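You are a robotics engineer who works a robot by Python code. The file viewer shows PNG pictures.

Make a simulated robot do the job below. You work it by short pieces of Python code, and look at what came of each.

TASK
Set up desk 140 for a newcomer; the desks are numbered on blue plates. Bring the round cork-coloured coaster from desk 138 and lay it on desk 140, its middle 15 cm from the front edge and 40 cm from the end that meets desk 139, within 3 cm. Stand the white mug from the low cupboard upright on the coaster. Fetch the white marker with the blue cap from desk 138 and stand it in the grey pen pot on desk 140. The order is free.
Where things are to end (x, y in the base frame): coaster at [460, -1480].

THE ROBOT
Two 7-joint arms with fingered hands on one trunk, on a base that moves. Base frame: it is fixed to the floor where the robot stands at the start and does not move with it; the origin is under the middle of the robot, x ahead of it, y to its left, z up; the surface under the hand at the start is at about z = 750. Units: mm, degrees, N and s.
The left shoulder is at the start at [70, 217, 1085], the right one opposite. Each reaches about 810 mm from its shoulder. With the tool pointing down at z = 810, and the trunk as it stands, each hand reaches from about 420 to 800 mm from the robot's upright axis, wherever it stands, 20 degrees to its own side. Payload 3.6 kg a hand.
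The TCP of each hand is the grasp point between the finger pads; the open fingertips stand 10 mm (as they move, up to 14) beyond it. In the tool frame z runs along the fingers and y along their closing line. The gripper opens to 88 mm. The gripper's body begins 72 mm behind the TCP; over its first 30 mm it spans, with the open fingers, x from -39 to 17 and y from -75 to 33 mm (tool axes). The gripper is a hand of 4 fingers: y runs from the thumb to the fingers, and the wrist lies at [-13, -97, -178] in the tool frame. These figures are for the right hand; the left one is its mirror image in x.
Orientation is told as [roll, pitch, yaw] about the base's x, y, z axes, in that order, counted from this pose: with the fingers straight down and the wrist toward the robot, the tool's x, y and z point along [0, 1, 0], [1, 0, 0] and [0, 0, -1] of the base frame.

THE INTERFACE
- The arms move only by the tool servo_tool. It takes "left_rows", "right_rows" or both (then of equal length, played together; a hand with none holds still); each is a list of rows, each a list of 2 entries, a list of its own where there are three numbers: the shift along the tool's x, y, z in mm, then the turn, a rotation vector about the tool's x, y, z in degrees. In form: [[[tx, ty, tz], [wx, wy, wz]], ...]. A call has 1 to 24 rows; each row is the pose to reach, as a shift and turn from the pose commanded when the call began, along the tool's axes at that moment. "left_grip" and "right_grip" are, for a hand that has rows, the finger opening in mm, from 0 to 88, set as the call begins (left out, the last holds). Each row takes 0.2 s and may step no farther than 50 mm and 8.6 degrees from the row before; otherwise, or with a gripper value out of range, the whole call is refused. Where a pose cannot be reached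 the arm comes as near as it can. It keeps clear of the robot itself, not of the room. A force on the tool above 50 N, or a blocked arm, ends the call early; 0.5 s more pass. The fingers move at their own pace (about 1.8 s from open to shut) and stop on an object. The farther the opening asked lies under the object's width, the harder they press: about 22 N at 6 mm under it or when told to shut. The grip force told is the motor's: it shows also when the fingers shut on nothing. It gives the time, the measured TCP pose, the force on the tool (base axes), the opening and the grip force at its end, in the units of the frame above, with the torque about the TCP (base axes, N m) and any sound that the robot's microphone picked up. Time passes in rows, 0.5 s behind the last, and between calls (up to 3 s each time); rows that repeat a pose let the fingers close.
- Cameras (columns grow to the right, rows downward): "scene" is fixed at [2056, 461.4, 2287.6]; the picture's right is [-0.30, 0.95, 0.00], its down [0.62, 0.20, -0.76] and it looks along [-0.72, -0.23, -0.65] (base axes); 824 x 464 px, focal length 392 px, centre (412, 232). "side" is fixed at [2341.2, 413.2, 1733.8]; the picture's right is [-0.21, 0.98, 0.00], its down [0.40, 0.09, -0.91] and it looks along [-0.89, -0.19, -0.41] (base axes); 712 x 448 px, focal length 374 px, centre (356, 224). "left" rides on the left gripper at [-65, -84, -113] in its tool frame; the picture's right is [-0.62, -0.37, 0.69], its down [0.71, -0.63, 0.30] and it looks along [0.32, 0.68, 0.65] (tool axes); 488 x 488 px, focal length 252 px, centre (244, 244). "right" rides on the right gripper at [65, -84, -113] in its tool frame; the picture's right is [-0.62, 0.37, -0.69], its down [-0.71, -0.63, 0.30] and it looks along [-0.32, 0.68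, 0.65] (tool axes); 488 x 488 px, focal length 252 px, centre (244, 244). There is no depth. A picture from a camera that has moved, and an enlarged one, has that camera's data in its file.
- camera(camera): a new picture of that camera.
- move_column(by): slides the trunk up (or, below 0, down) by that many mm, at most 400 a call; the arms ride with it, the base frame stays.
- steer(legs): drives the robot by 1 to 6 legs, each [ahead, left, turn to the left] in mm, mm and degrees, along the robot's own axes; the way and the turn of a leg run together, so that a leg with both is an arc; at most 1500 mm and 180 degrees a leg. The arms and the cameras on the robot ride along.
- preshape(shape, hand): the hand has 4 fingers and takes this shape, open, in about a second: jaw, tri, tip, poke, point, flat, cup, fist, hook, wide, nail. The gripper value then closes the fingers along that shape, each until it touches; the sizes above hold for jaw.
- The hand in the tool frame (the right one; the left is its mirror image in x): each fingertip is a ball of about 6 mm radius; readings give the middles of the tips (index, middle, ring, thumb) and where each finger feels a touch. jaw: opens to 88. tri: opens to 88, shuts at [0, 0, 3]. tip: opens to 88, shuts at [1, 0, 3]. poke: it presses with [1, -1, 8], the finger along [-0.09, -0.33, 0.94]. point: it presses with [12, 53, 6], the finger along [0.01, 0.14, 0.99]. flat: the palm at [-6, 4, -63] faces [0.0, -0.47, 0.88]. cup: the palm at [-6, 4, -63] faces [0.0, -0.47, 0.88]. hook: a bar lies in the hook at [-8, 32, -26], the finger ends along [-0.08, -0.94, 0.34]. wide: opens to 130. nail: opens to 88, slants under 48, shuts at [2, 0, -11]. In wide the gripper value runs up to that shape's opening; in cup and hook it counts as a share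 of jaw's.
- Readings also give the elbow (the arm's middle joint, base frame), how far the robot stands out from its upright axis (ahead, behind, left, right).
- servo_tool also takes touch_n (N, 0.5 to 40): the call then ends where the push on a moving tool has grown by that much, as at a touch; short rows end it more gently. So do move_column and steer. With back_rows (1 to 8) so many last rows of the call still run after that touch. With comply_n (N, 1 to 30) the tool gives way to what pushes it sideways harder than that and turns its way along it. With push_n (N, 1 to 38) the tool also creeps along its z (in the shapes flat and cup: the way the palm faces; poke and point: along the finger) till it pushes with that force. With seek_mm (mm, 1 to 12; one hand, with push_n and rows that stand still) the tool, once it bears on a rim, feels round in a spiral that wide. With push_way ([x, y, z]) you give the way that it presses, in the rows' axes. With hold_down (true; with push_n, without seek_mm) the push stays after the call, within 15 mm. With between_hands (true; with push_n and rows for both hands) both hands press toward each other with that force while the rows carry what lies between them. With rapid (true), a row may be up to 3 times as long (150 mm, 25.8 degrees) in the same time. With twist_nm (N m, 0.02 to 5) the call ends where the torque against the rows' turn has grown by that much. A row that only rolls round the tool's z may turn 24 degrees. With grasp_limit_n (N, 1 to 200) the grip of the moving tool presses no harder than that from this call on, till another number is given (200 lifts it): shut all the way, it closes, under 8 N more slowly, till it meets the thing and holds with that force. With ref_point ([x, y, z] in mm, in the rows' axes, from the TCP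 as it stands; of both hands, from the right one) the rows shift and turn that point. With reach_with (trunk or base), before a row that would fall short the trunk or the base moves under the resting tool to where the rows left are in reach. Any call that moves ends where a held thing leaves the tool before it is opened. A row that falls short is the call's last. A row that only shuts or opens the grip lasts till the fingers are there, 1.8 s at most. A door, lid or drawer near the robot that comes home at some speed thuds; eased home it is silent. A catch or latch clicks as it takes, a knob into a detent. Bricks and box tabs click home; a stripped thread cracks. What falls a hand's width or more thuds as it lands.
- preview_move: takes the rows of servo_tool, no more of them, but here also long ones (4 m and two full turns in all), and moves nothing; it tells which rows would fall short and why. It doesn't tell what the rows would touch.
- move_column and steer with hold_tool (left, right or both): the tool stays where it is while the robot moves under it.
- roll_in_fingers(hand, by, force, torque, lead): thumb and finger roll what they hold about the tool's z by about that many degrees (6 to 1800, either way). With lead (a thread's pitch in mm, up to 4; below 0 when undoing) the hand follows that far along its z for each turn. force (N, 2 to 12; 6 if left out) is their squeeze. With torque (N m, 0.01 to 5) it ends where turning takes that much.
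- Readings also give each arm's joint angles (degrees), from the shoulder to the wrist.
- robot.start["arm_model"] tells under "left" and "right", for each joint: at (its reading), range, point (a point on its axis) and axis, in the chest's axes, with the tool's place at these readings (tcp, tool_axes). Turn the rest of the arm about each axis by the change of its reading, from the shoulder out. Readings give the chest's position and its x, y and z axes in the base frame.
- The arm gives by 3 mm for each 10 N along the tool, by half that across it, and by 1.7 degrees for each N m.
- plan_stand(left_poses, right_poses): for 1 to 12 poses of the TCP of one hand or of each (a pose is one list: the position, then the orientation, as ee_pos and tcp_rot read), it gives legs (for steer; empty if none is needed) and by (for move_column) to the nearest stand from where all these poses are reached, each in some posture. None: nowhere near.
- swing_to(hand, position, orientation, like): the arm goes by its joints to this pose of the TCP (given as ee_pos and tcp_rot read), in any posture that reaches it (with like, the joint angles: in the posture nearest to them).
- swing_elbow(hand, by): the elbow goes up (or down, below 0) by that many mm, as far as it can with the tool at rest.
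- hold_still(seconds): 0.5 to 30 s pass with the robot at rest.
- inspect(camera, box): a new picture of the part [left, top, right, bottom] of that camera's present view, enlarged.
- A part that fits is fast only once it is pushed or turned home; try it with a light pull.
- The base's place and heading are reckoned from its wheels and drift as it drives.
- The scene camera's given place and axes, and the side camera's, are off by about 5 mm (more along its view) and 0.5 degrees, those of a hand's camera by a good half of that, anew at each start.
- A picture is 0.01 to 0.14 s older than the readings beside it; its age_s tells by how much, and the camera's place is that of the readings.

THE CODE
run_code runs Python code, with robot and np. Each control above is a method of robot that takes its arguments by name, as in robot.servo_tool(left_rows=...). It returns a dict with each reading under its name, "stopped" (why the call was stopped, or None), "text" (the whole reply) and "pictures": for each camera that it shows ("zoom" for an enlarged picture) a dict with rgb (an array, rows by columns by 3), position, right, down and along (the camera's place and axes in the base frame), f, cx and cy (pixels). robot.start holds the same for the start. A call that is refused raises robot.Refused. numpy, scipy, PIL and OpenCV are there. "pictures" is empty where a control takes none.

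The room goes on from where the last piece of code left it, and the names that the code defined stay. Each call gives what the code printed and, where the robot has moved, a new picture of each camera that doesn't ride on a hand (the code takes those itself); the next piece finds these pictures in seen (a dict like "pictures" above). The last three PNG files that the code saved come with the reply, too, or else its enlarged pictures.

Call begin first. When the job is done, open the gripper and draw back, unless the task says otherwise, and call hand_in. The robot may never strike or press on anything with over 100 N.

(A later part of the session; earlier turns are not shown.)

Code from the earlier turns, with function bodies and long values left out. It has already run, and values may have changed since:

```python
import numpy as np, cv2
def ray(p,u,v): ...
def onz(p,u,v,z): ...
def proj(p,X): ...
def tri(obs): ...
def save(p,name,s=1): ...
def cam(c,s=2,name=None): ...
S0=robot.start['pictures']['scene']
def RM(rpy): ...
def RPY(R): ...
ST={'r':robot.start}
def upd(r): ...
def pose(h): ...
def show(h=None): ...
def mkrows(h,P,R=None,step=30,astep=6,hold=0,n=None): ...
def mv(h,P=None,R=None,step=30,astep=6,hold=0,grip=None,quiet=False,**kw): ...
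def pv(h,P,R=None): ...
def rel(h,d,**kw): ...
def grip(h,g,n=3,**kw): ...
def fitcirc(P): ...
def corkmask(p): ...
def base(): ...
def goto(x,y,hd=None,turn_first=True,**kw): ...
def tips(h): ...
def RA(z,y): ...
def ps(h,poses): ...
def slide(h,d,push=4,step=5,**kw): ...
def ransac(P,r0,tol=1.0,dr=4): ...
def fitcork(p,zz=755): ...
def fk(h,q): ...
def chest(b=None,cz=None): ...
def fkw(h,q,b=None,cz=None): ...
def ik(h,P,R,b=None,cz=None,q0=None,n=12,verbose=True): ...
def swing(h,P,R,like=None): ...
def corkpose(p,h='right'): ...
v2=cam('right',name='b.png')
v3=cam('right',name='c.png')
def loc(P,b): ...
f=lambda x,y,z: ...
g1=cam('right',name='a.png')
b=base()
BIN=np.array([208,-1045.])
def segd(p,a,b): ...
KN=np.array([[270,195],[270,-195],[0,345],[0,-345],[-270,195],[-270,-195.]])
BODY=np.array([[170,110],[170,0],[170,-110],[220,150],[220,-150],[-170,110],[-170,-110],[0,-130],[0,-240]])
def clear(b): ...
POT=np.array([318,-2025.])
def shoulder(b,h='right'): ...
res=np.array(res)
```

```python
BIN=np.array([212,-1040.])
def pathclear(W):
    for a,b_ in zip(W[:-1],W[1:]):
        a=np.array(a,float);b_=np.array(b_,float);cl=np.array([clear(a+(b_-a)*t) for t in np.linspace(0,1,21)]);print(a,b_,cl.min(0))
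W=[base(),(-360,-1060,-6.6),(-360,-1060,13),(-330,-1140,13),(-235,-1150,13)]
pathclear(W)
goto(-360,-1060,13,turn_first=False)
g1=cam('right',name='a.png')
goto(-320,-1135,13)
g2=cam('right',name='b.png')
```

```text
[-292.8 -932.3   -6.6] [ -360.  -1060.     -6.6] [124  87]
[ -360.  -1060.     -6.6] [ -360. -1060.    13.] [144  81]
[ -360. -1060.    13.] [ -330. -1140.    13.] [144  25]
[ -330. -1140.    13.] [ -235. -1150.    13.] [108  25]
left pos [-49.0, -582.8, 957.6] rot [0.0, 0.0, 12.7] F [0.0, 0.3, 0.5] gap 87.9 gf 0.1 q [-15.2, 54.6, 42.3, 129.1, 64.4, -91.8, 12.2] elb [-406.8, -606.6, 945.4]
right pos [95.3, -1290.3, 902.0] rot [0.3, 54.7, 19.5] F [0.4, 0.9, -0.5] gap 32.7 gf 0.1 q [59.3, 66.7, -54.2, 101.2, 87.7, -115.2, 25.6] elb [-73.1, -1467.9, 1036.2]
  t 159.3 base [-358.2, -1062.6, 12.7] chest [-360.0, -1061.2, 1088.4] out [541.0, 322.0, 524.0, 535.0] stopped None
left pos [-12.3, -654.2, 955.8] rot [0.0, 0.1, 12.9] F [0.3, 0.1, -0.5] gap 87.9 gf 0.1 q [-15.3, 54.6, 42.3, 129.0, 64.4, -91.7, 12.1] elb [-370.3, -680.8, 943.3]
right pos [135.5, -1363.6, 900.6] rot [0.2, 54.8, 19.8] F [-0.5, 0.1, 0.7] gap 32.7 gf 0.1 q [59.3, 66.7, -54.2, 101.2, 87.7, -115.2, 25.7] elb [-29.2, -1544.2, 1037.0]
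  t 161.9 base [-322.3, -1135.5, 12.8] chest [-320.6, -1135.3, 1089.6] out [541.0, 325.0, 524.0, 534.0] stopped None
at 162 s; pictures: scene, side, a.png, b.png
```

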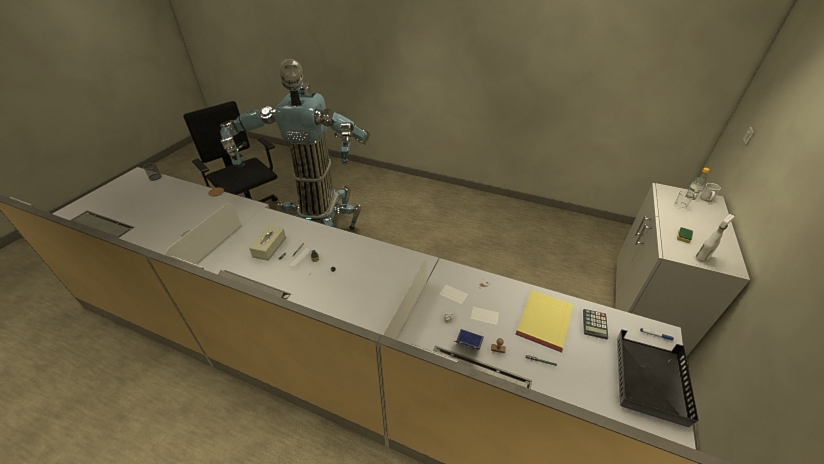

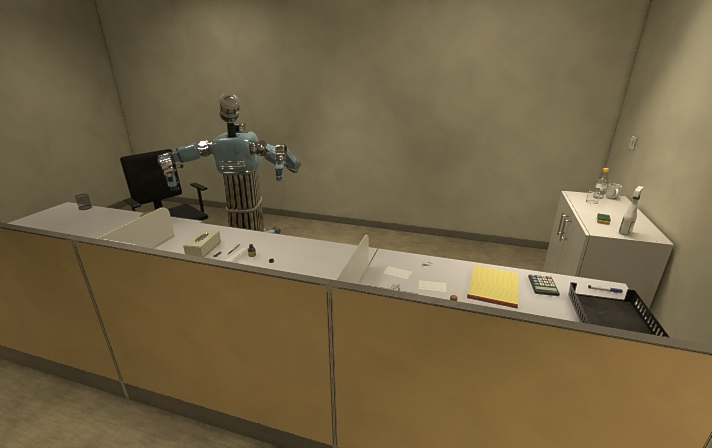

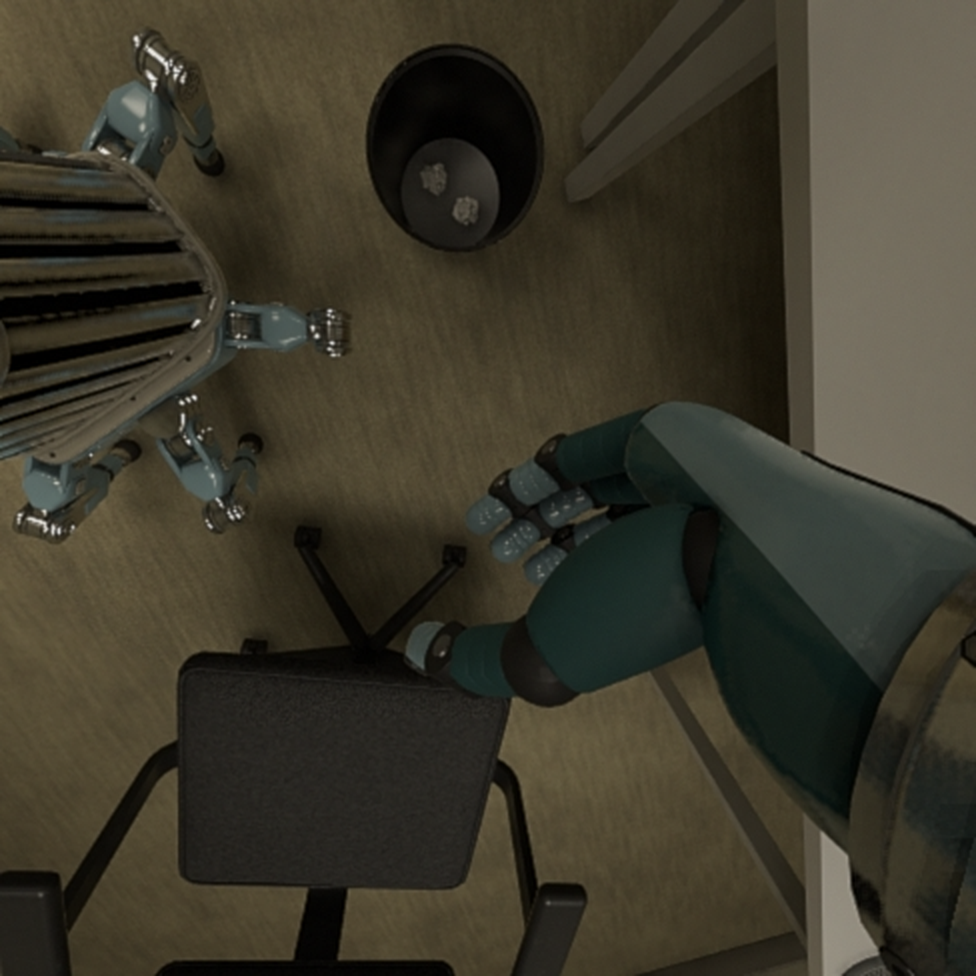

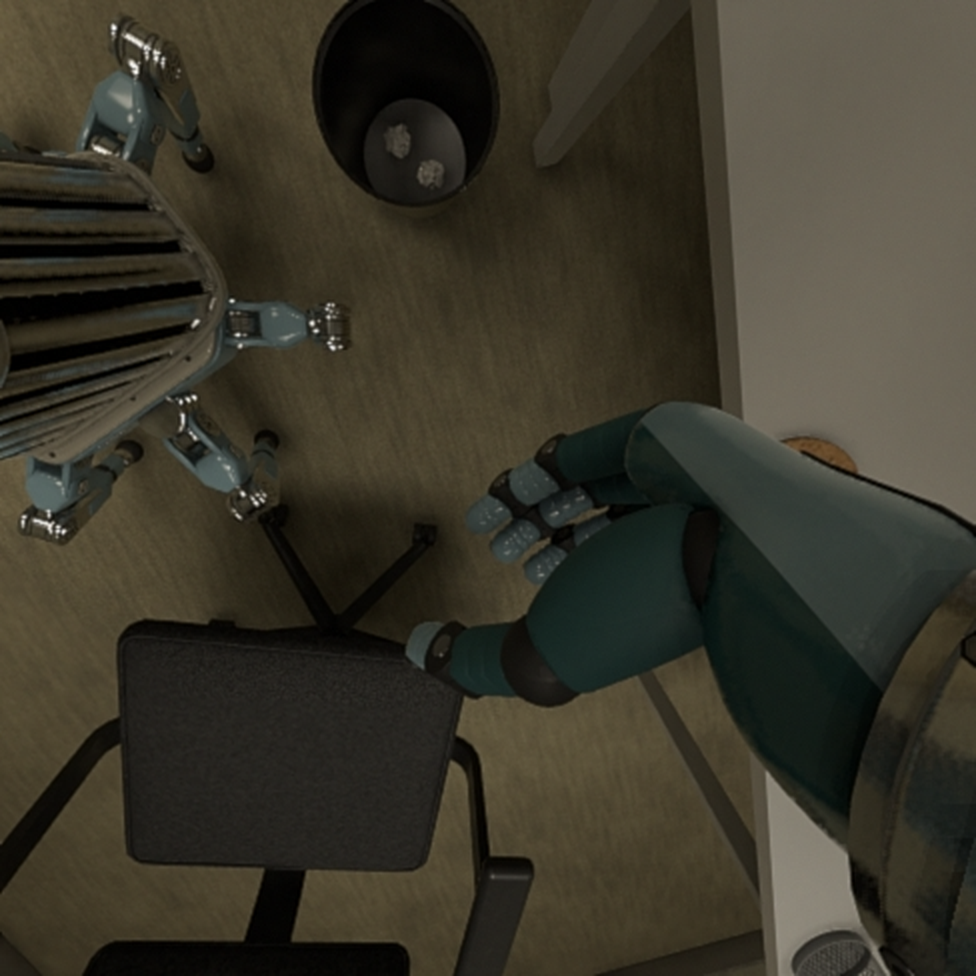

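```python
goto(-215,-1150,13)
g2=cam('right',name='b.png')
print(clear(base()))
print('bin bottom', [onz(g2,u/2,v/2,5) for u,v in [(400,150)]])
```

```text
left pos [93.8, -669.6, 958.5] rot [0.0, 0.1, 13.0] F [0.2, -0.9, -0.2] gap 87.9 gf 0.0 q [-15.3, 54.5, 42.3, 129.1, 64.3, -91.7, 12.1] elb [-262.5, -697.1, 943.2]
right pos [241.5, -1378.8, 900.7] rot [0.3, 54.7, 19.9] F [0.2, 0.6, -0.3] gap 32.7 gf 0.0 q [59.3, 66.8, -54.2, 101.1, 87.7, -115.3, 25.6] elb [78.1, -1557.5, 1037.3]
  t 164.5 base [-216.1, -1150.9, 13.0] chest [-213.4, -1151.2, 1089.9] out [541.0, 317.0, 523.0, 536.0] stopped None
(91, 99)
bin bottom [array([  297. , -1042.6,     5. ])]
at 164 s; pictures: scene, side, b.png
```

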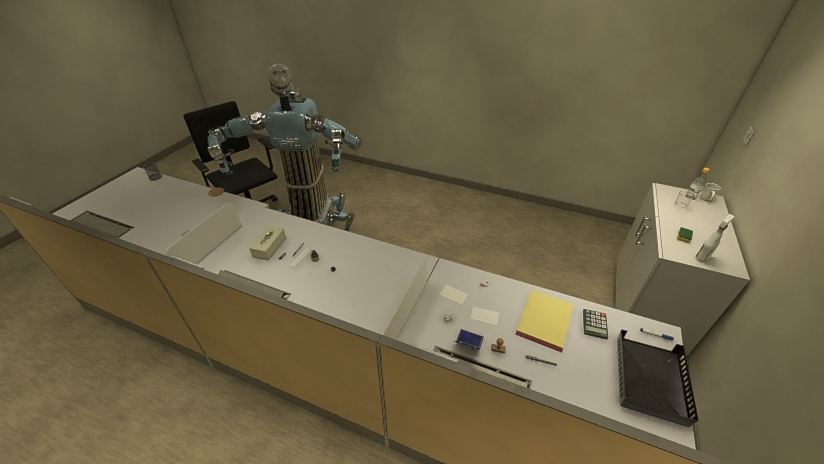

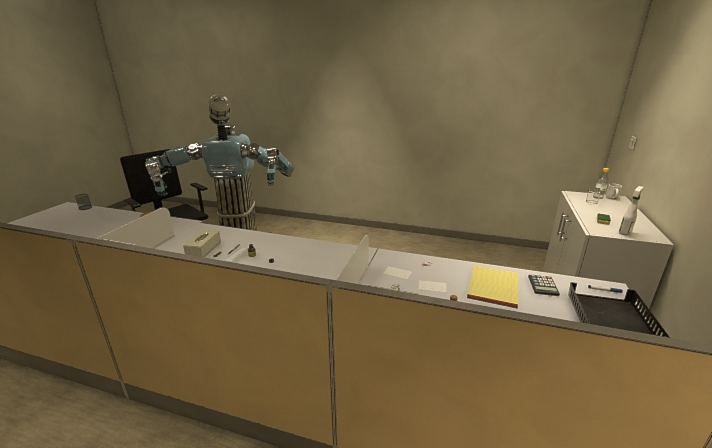

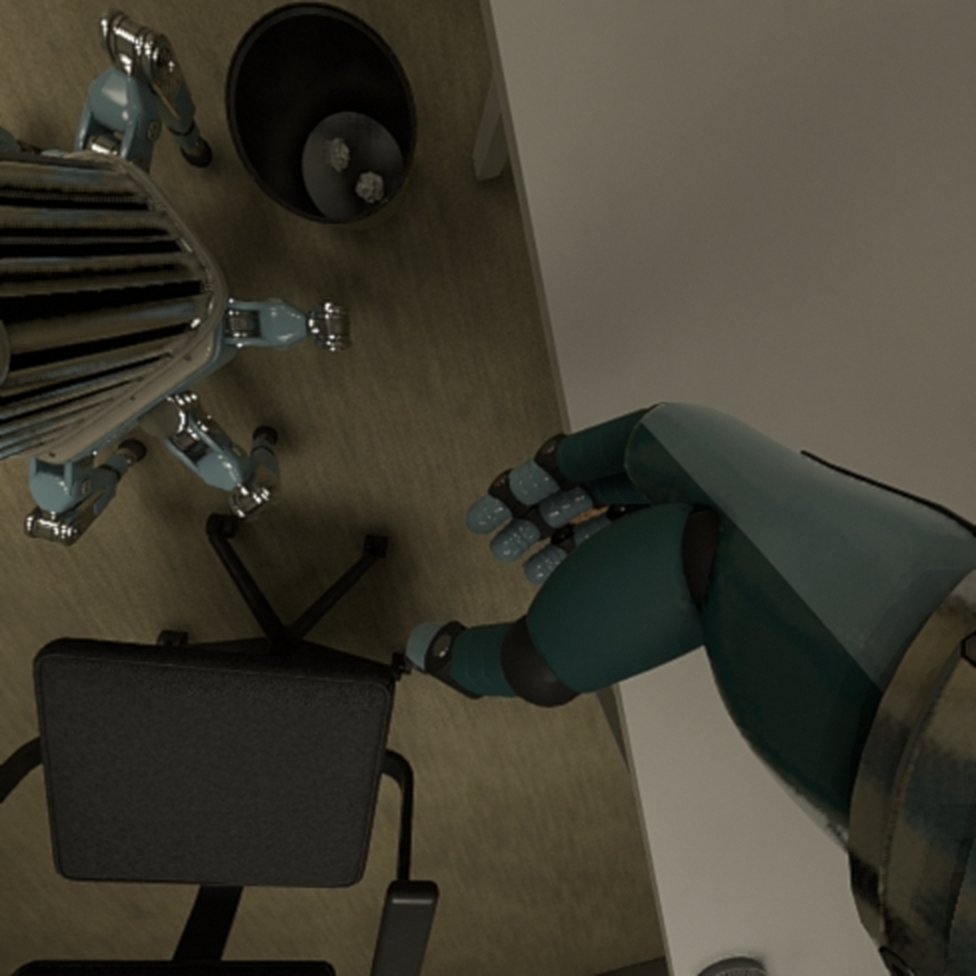

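```python
mv('right',[330,-1330,900],[0,0,10])
upd(robot.preshape(shape='wide',hand='right'))
mv('right',[340,-1280,900],[0,0,25],hold=1,grip=120)
m1=cam('right',name='a.png')
mv('right',[330,-1460,860],[0,0,-5],hold=1)
m2=cam('right',name='b.png');print(fitcork(m2,747))
```

```text
right pos [330.3, -1329.1, 902.5] rot [0.0, 0.1, 10.1] F [-0.1, 0.0, -0.6] gap 32.7 gf 0.2 q [49.1, 82.4, -49.3, 124.1, 59.6, -66.4, 47.7] elb [18.2, -1595.2, 1068.2]
  t 166.8 base [-216.3, -1150.9, 13.0] chest [-213.9, -1150.5, 1089.1] out [543.0, 317.0, 524.0, 558.0] stopped None
right pos [340.8, -1280.7, 896.8] rot [0.0, -0.2, 25.0] F [-1.1, 0.2, 0.3] gap 121.1 gf 0.1 q [50.5, 73.2, -49.7, 119.4, 62.4, -64.9, 33.0] elb [49.8, -1576.5, 1038.8]
  t 169.0 base [-216.3, -1150.9, 13.0] chest [-214.1, -1150.9, 1089.1] out [590.0, 317.0, 524.0, 549.0] stopped None
right pos [328.4, -1463.3, 862.5] rot [-0.4, -0.2, -5.2] F [-0.2, 0.6, -0.6] gap 119.6 gf 0.0 q [46.1, 100.9, -59.3, 120.1, 59.5, -49.5, 54.4] elb [-44.3, -1619.0, 1122.1]
  t 171.1 base [-216.3, -1150.9, 13.0] chest [-214.1, -1149.7, 1092.5] out [531.0, 317.0, 523.0, 558.0] stopped None
(array([  331.6, -1487.6]), 48.3, 0.99)
at 171 s; pictures: scene, side, a.png, b.png
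```

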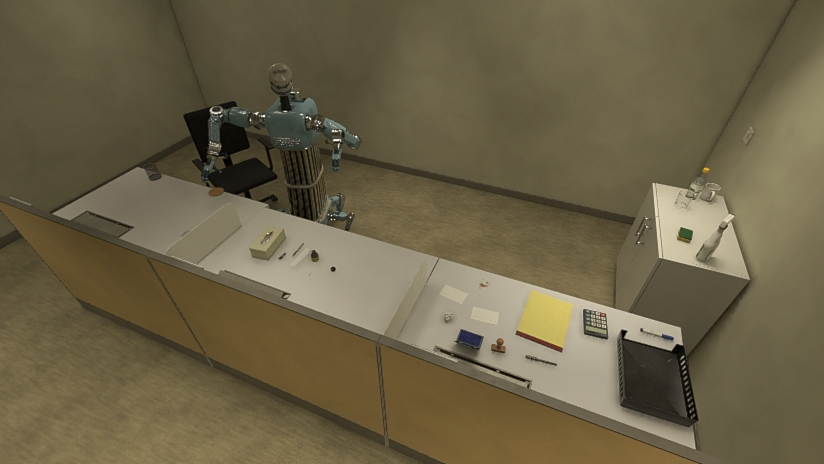

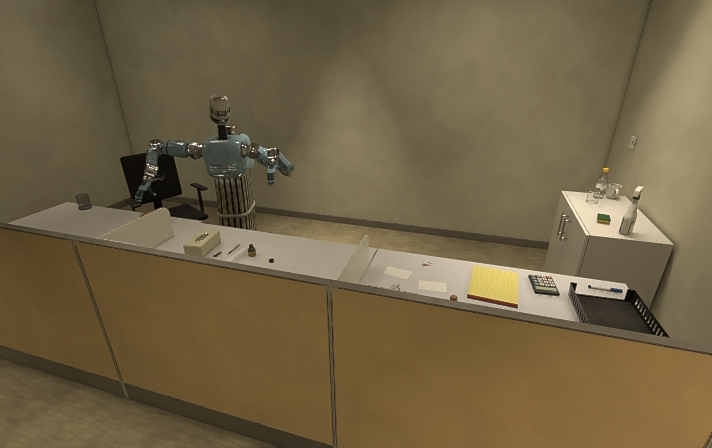

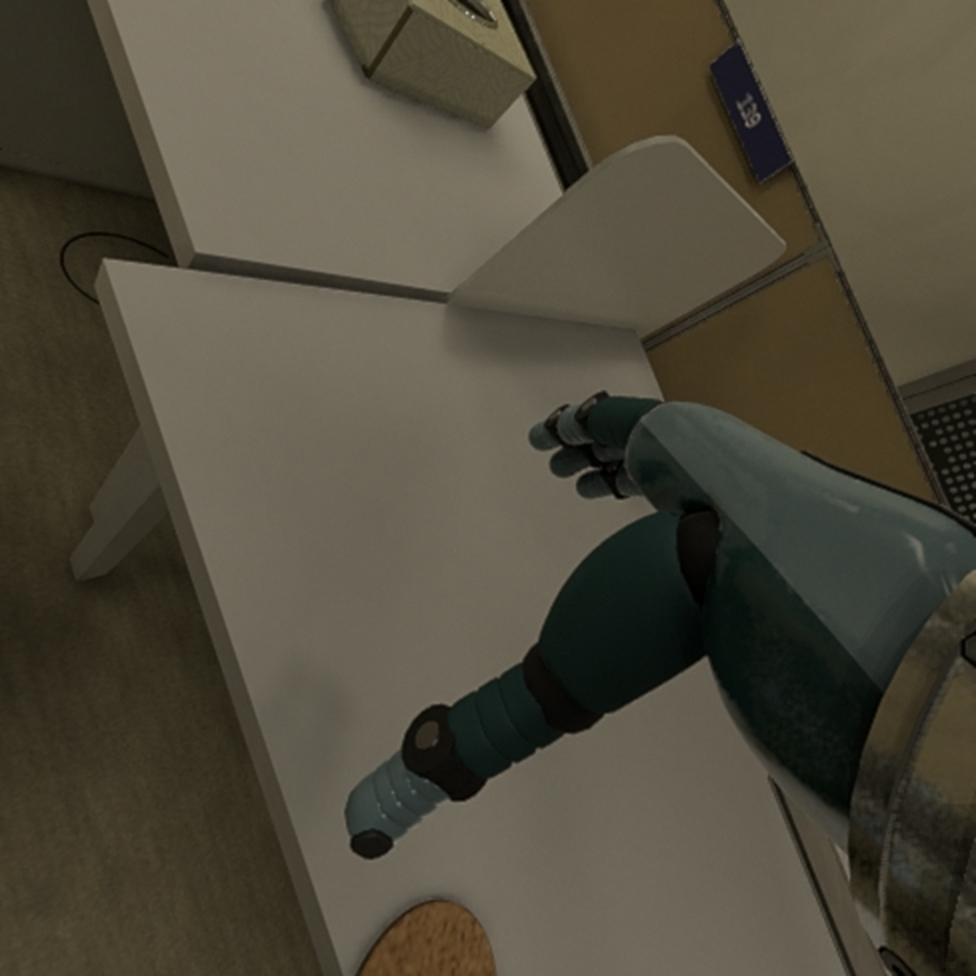

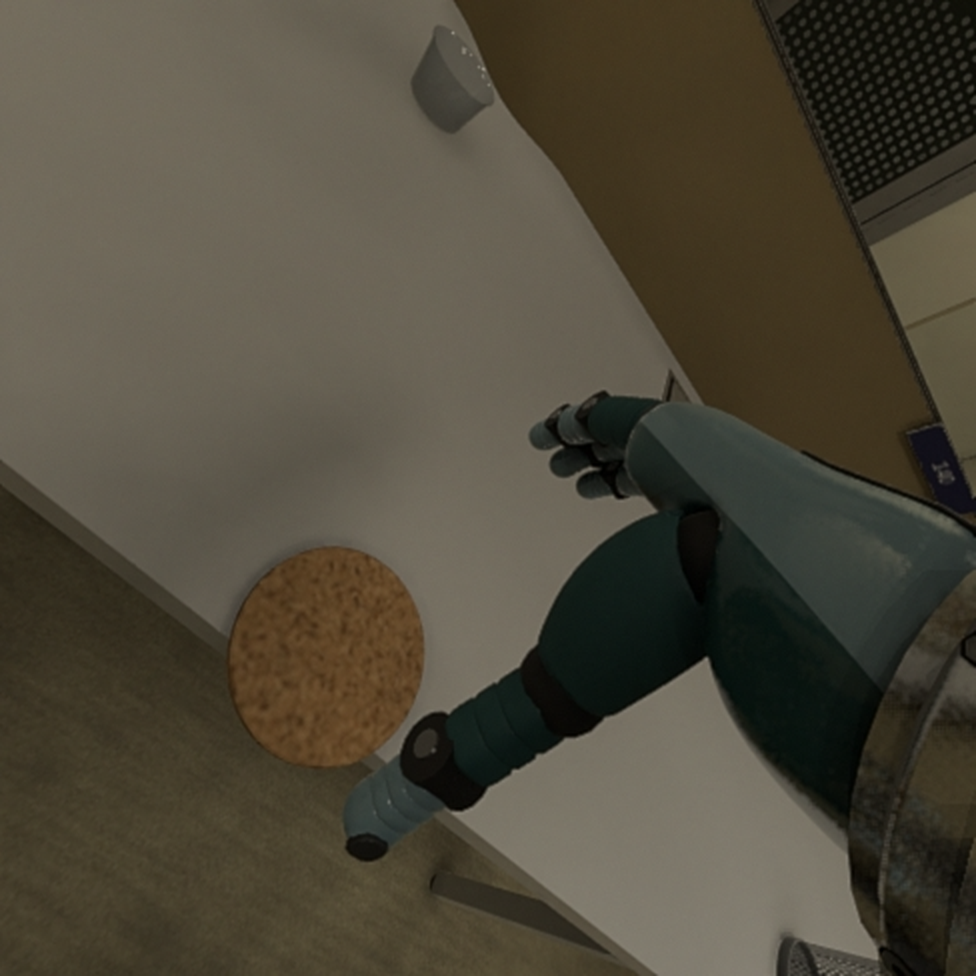

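```python
mv('right',[400,-1370,800],[0,0,-5],grip=114)
mv('right',[400,-1370,760],[0,0,-5],hold=1)
r=mv('right',[400,-1370,730],[0,0,-5],step=2,touch_n=2.5);tips('right')
p0,Rc=pose('right');T=np.array(ST['r']['right_fingertips']);print('tip z',(p0+T@Rc.T)[:,2]-6)
zt=p0[2]
mv('right',[400,-1370,790],[0,0,-5],step=10)
for H in [742,744]:
    cor=onz(m1,104/2,258/2,H);s2=onz(m1,446/2,303/2,H)
    E=np.array([onz(m1,u/2,v/2,H) for u,v in [(104,258),(220,600),(345,975)]]+[onz(m2,u/2,v/2,H) for u,v in [(0,459),(229,640),(375,756),(655,975)]])
    kk=np.polyfit(E[:,1],E[:,0],1);ang=np.arctan(kk[0]);nn=np.array([np.cos(ang),-np.sin(ang)]);tt=np.array([-np.sin(ang),-np.cos(ang)])
    print(H,cor,s2,np.degrees(ang),(E[:,0]-np.polyval(kk,E[:,1])).round(1),'target',cor[:2]+nn*150+tt*400)
```

```text
right pos [402.0, -1367.8, 801.9] rot [0.1, 0.0, -5.1] F [0.2, -0.2, 0.1] gap 112.7 gf 0.1 q [46.5, 70.3, -58.5, 103.8, 43.5, -60.9, 58.5] elb [54.3, -1573.4, 1026.3]
  t 172.5 base [-216.3, -1150.9, 13.0] chest [-214.1, -1149.5, 1092.5] out [621.0, 317.0, 523.0, 540.0] stopped None
right pos [396.7, -1368.4, 757.9] rot [0.1, 0.2, -4.6] F [-1.0, 0.2, 0.7] gap 112.7 gf 0.1 q [42.5, 68.9, -60.2, 101.4, 39.2, -56.0, 60.9] elb [51.9, -1566.5, 1012.6]
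  t 173.4 base [-216.3, -1150.9, 13.0] chest [-214.0, -1149.5, 1092.5] out [616.0, 317.0, 523.0, 537.0] stopped None
right pos [399.4, -1369.5, 743.8] rot [0.0, 0.0, -5.2] F [0.3, -0.5, 1.2] gap 112.9 gf 0.1 q [41.5, 67.2, -60.5, 98.9, 37.5, -54.6, 61.5] elb [52.7, -1560.6, 1002.5]
  t 176.0 base [-216.3, -1150.9, 13.0] chest [-214.2, -1149.6, 1092.5] out [620.0, 317.0, 523.0, 533.0] stopped stopped in row 10 (right hand): the force on the tool changed by as much as was asked; the commanded pose now lies on the row's line, as far along as the tool got
[[5.0, 62.8, -5.2], [-9.0, 62.9, -4.4], [-23.3, 62.8, -8.1], [0.1, -62.3, -5.6]] None
tip z [743.  742.2 745.9 743.4]
right pos [401.0, -1369.2, 788.3] rot [0.0, 0.1, -5.2] F [0.2, 0.6, -0.5] gap 112.8 gf 0.0 q [44.4, 69.9, -57.7, 102.9, 42.4, -59.6, 58.6] elb [50.1, -1570.2, 1020.6]
  t 177.2 base [-216.3, -1150.9, 13.0] chest [-214.0, -1149.6, 1092.5] out [620.0, 317.0, 523.0, 540.0] stopped None
742 [  347.2 -1070.5   742. ] [  598.6 -1092.6   742. ] 5.476058344973876 [-0.4  1.2  1.9 -1.  -0.9 -1.   0.2] target [  458.3 -1483. ]
744 [  346.4 -1071.9   744. ] [  595.9 -1093.8   744. ] 5.465458402216614 [-0.4  1.1  1.8 -0.9 -0.8 -1.   0.2] target [  457.6 -1484.4]
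at 177 s; pictures: scene, side
```

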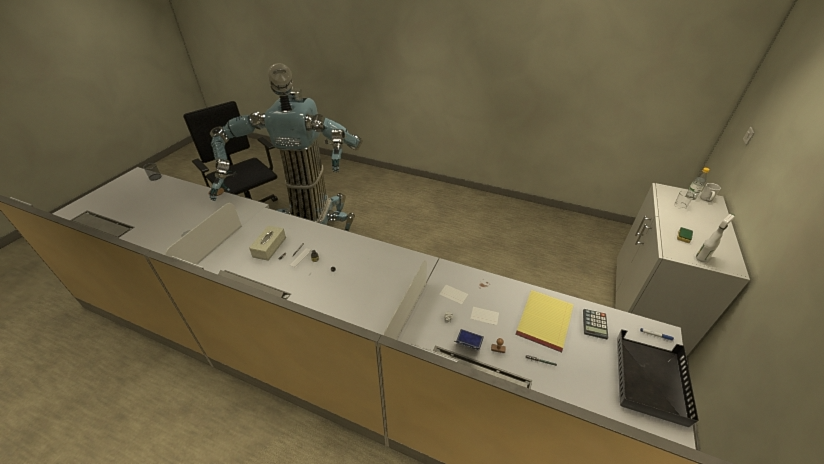

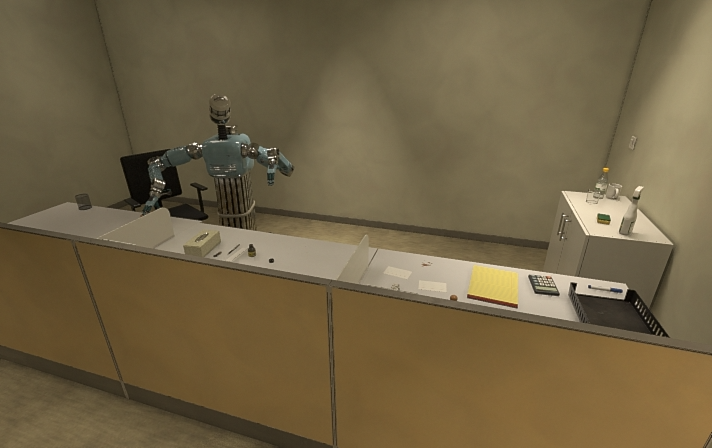

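```python
TG=np.array([459,-1482.5])
c=np.array([331.6,-1487.6]);d=(TG-c)/np.linalg.norm(TG-c);yaw=np.degrees(np.arctan2(d[1],d[0]));R=RM([0,0,yaw])
P0=np.r_[c-d*(49.5+69+12),744.5]+R[:,0]*2.3
mv('right',P0+[0,0,50],R,step=25)
mv('right',P0+[0,0,10],R,step=10,hold=1)
mv('right',P0,R,step=4,hold=2);tips('right')
pa=cam('right',name='a.png');print(fitcork(pa,747))
mv('right',P0+np.r_[d,0]*60,R,step=3,hold=1,touch_n=5);tips('right')
pb=cam('right',name='b.png');print(fitcork(pb,747))
```

```text
right pos [203.2, -1493.1, 794.6] rot [0.2, -0.1, 2.3] F [-0.1, -0.5, 0.6] gap 112.8 gf 0.1 q [36.3, 122.2, -77.7, 134.7, 30.8, -21.1, 75.1] elb [-105.9, -1602.0, 1195.8]
  t 179.8 base [-216.3, -1150.9, 13.0] chest [-214.5, -1149.8, 1091.5] out [472.0, 317.0, 523.0, 529.0] stopped None
right pos [198.9, -1489.6, 757.2] rot [0.1, 0.0, 2.7] F [0.4, 0.7, 0.2] gap 112.8 gf 0.2 q [41.9, 116.0, -87.6, 131.8, 19.5, -22.9, 80.6] elb [-100.9, -1615.3, 1163.5]
  t 181.2 base [-216.3, -1150.9, 13.0] chest [-215.0, -1149.9, 1091.5] out [472.0, 317.0, 523.0, 538.0] stopped None
right pos [204.0, -1490.7, 744.1] rot [-0.2, -0.2, 2.2] F [0.1, 0.6, 0.0] gap 112.8 gf 0.0 q [43.4, 113.1, -90.1, 129.9, 16.2, -24.5, 82.8] elb [-94.1, -1618.1, 1153.4]
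  t 182.5 base [-216.3, -1150.9, 13.0] chest [-214.6, -1150.2, 1091.4] out [472.0, 317.0, 523.0, 542.0] stopped None
[[5.0, 62.8, -5.2], [-9.0, 62.9, -4.4], [-23.3, 62.8, -8.1], [0.1, -62.3, -5.6]] None
(array([  334.5, -1487. ]), 48.1, 0.7)
right pos [240.0, -1489.0, 743.4] rot [-0.2, 0.0, 2.1] F [-6.4, -1.8, 2.4] gap 112.6 gf 0.1 q [39.8, 107.6, -81.9, 124.0, 27.1, -25.5, 75.1] elb [-68.8, -1620.1, 1139.3]
  t 186.2 base [-216.3, -1150.9, 13.0] chest [-216.0, -1148.6, 1092.9] out [471.0, 317.0, 523.0, 550.0] stopped stopped in row 16 (right hand): the force on the tool changed by as much as was asked; the commanded pose now lies on the row's line, as far along as the tool got
[[5.0, 62.8, -5.2], [-8.7, 60.2, -4.9], [-23.3, 62.8, -8.1], [0.1, -62.3, -5.6]] [None, [-12.9, 62.4, 2.4], None, None]
(array([  356.8, -1480.4]), 46.5, 0.7)
at 186 s; pictures: scene, side, a.png, b.png
```

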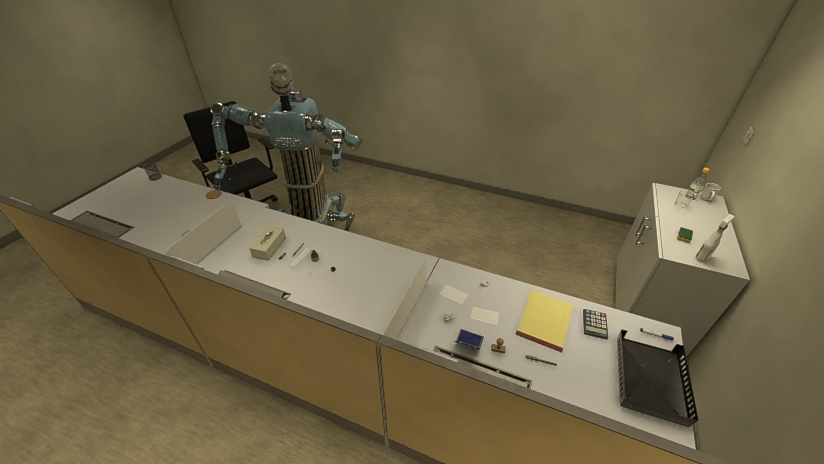

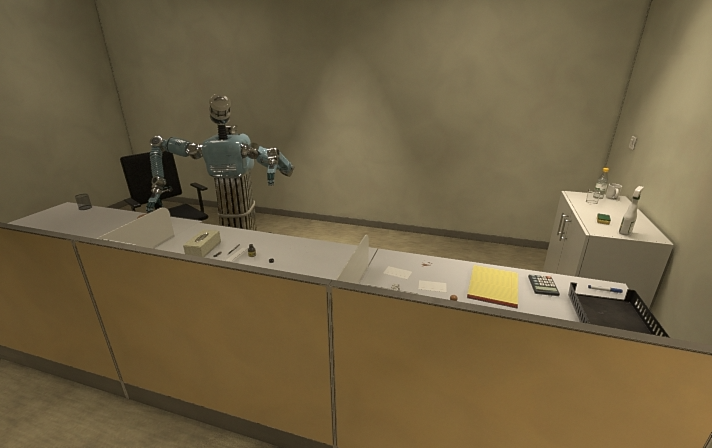

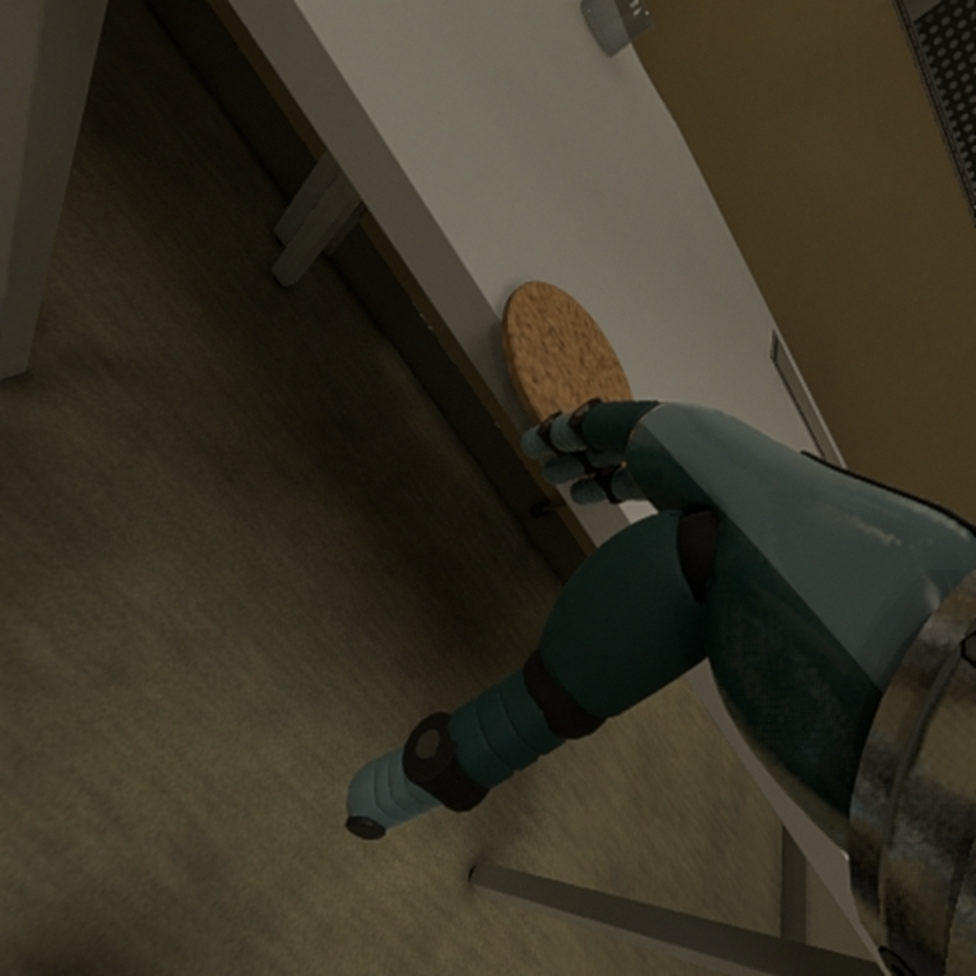

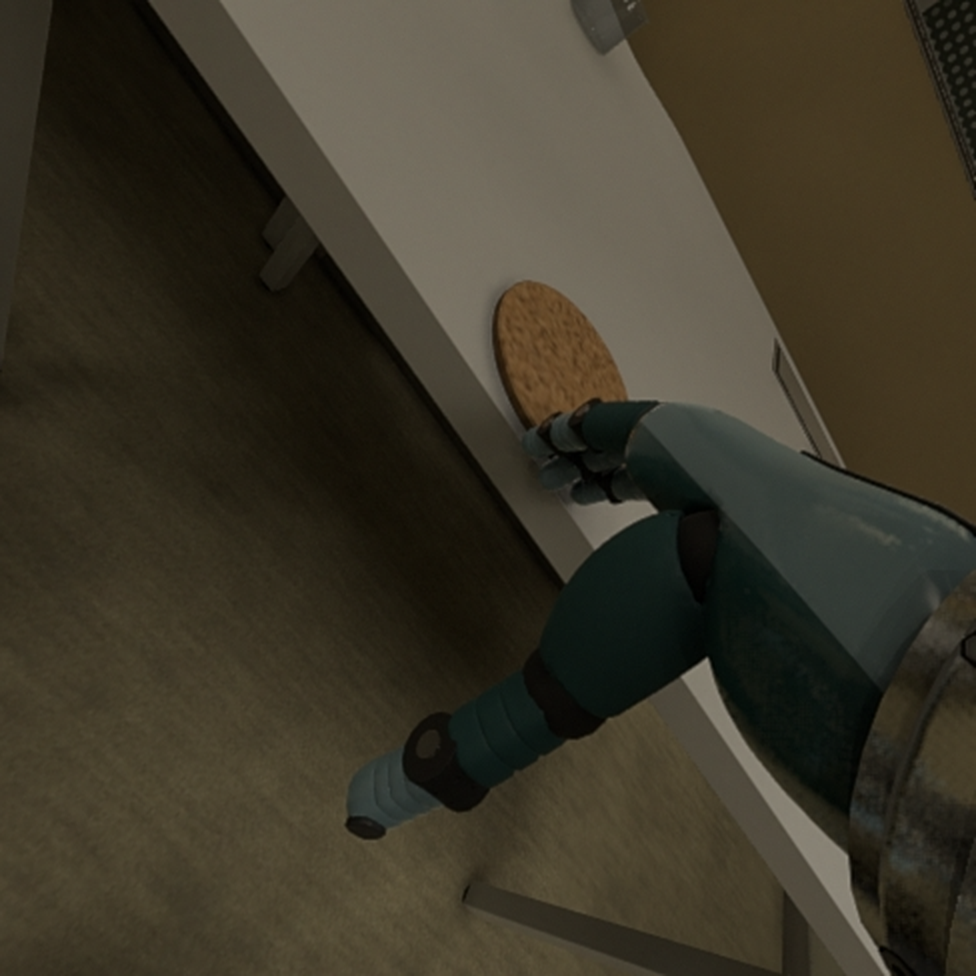

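```python
rel('right',[-5,0,0],step=3)
P=np.array([234,-1480.5,746.3])
mv('right',P,[0,0,0],step=3,hold=2)
mv('right',P+[30,0,0],[0,0,0],step=3,hold=1,touch_n=4);tips('right')
pa=cam('right',name='a.png');print(fitcork(pa,747))
```

```text
right pos [235.3, -1488.6, 742.7] rot [-0.2, 0.2, 1.9] F [-5.1, -1.1, 0.7] gap 113.1 gf 0.0 q [40.0, 108.1, -82.9, 124.7, 25.7, -25.4, 76.3] elb [-68.7, -1619.2, 1139.8]
  t 187.0 base [-216.3, -1150.9, 13.0] chest [-215.5, -1148.7, 1092.8] out [471.0, 317.0, 523.0, 549.0] stopped None
right pos [235.6, -1480.0, 747.3] rot [0.0, -0.2, 0.6] F [0.1, -0.4, -0.3] gap 113.8 gf 0.0 q [41.1, 108.0, -83.1, 126.5, 24.6, -28.0, 78.7] elb [-66.6, -1619.9, 1139.3]
  t 188.1 base [-216.3, -1150.9, 13.0] chest [-213.4, -1148.8, 1093.1] out [472.0, 317.0, 523.0, 550.0] stopped None
right pos [262.7, -1480.5, 747.8] rot [0.0, 0.1, -0.3] F [0.5, 0.1, -0.1] gap 113.8 gf 0.0 q [39.9, 103.8, -78.5, 121.8, 31.8, -29.6, 73.0] elb [-55.3, -1620.8, 1127.3]
  t 190.5 base [-216.3, -1150.9, 13.0] chest [-213.6, -1148.8, 1093.1] out [472.0, 317.0, 523.0, 554.0] stopped None
[[5.1, 63.7, -6.4], [-9.7, 63.0, -5.3], [-23.3, 62.8, -8.1], [0.1, -62.3, -5.6]] None
(array([  381.2, -1478.3]), 47.1, 0.63)
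at 191 s; pictures: scene, side, a.png
```

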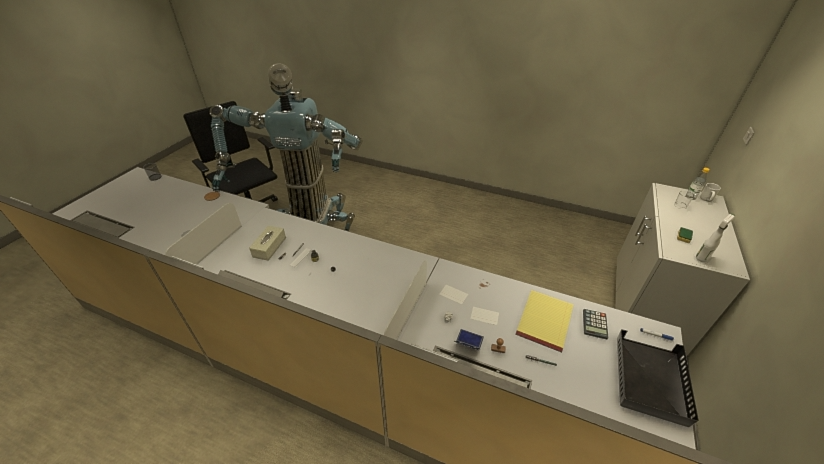

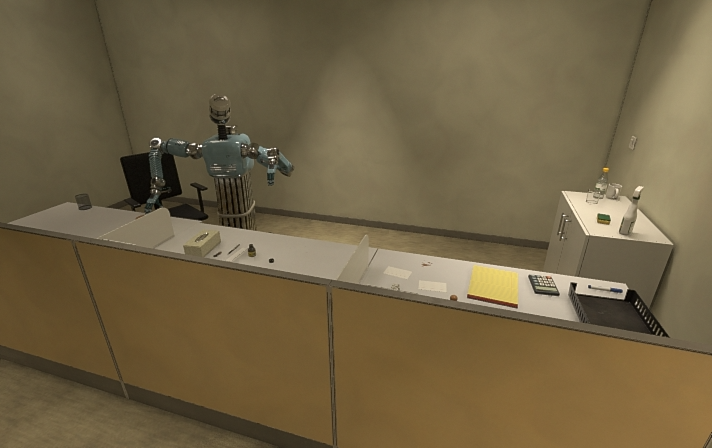

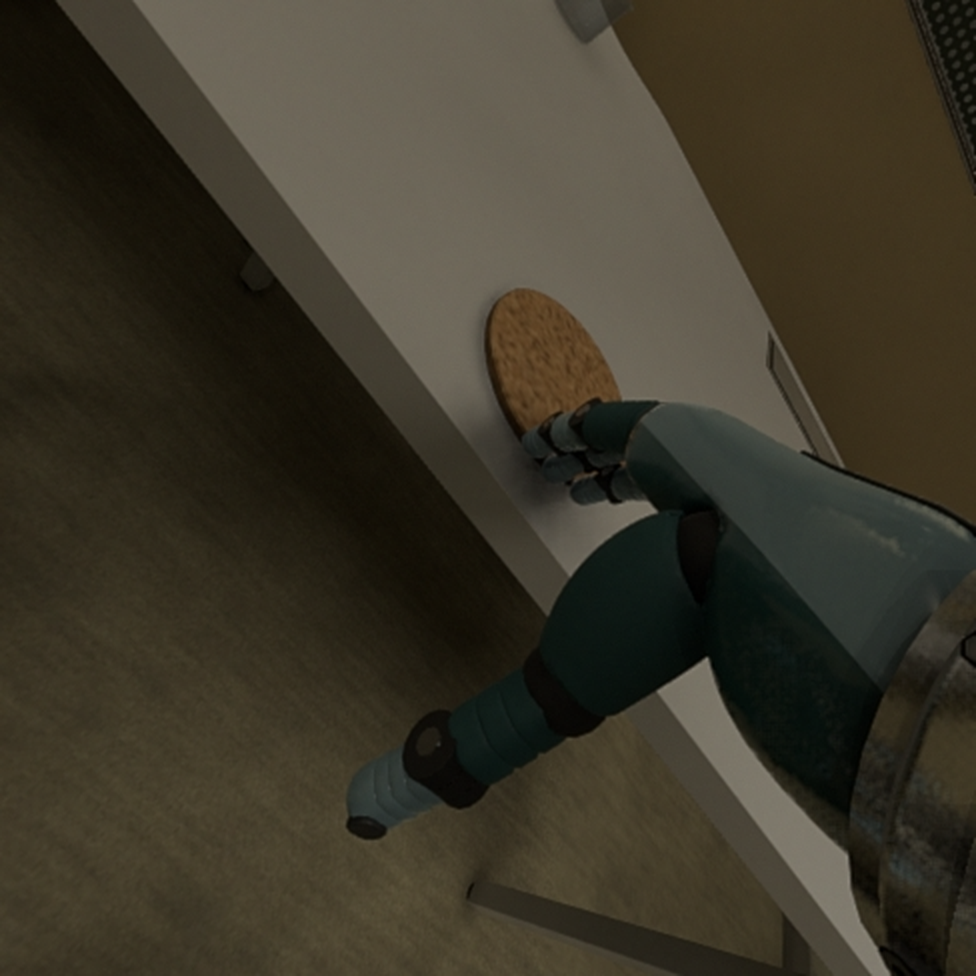

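```python
P=np.array([262,-1478,745.5])
mv('right',P,[0,0,-2],step=2,hold=1)
mv('right',P+[45,-1.5,0],[0,0,-2],step=3,hold=1,touch_n=4);tips('right')
pa=cam('right',name='a.png');print(fitcork(pa,747))
rel('right',[-6,0,15],step=6)
mv('right',[400,-1460,850],[0,0,-5],hold=1)
pb=cam('right',name='b.png');print(fitcork(pb,747))
```

```text
right pos [262.9, -1479.1, 742.8] rot [0.1, -0.3, -1.7] F [-0.2, 0.4, 2.5] gap 115.5 gf 0.0 q [40.4, 103.2, -79.2, 122.1, 29.6, -31.0, 76.1] elb [-53.5, -1619.1, 1120.4]
  t 191.6 base [-216.3, -1150.9, 13.0] chest [-215.1, -1148.9, 1092.4] out [472.0, 317.0, 523.0, 555.0] stopped None
right pos [306.7, -1480.6, 746.4] rot [-0.1, 0.3, -2.0] F [-0.4, -1.0, 0.6] gap 113.8 gf 0.0 q [40.5, 96.6, -73.7, 113.9, 41.0, -33.3, 64.7] elb [-31.4, -1614.8, 1099.5]
  t 194.9 base [-216.3, -1150.9, 13.0] chest [-215.0, -1148.9, 1092.4] out [504.0, 317.0, 523.0, 556.0] stopped None
[[4.5, 62.5, -6.8], [-9.7, 63.0, -5.3], [-23.3, 62.8, -8.1], [0.1, -62.3, -5.6]] [[7.1, 67.1, -2.2], None, None, None]
(array([  418.8, -1468.8]), 46.9, 0.67)
right pos [300.2, -1480.5, 760.7] rot [-0.1, 0.4, -2.0] F [-0.2, -0.1, -0.4] gap 114.0 gf 0.0 q [40.9, 99.0, -72.8, 116.4, 43.0, -34.2, 63.6] elb [-35.9, -1616.4, 1110.9]
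  t 196.0 base [-216.3, -1150.9, 13.0] chest [-214.8, -1149.0, 1092.4] out [500.0, 317.0, 523.0, 556.0] stopped None
right pos [401.4, -1458.0, 850.4] rot [0.2, 0.4, -5.0] F [0.2, -0.5, -0.1] gap 114.6 gf 0.1 q [50.4, 83.9, -58.3, 102.3, 59.5, -54.7, 45.0] elb [15.0, -1596.8, 1068.2]
  t 197.6 base [-216.3, -1150.9, 13.0] chest [-215.2, -1149.2, 1092.4] out [601.0, 317.0, 523.0, 551.0] stopped None
(array([  422.4, -1469.9]), 48.2, 1.0)
at 198 s; pictures: scene, side, a.png, b.png
```

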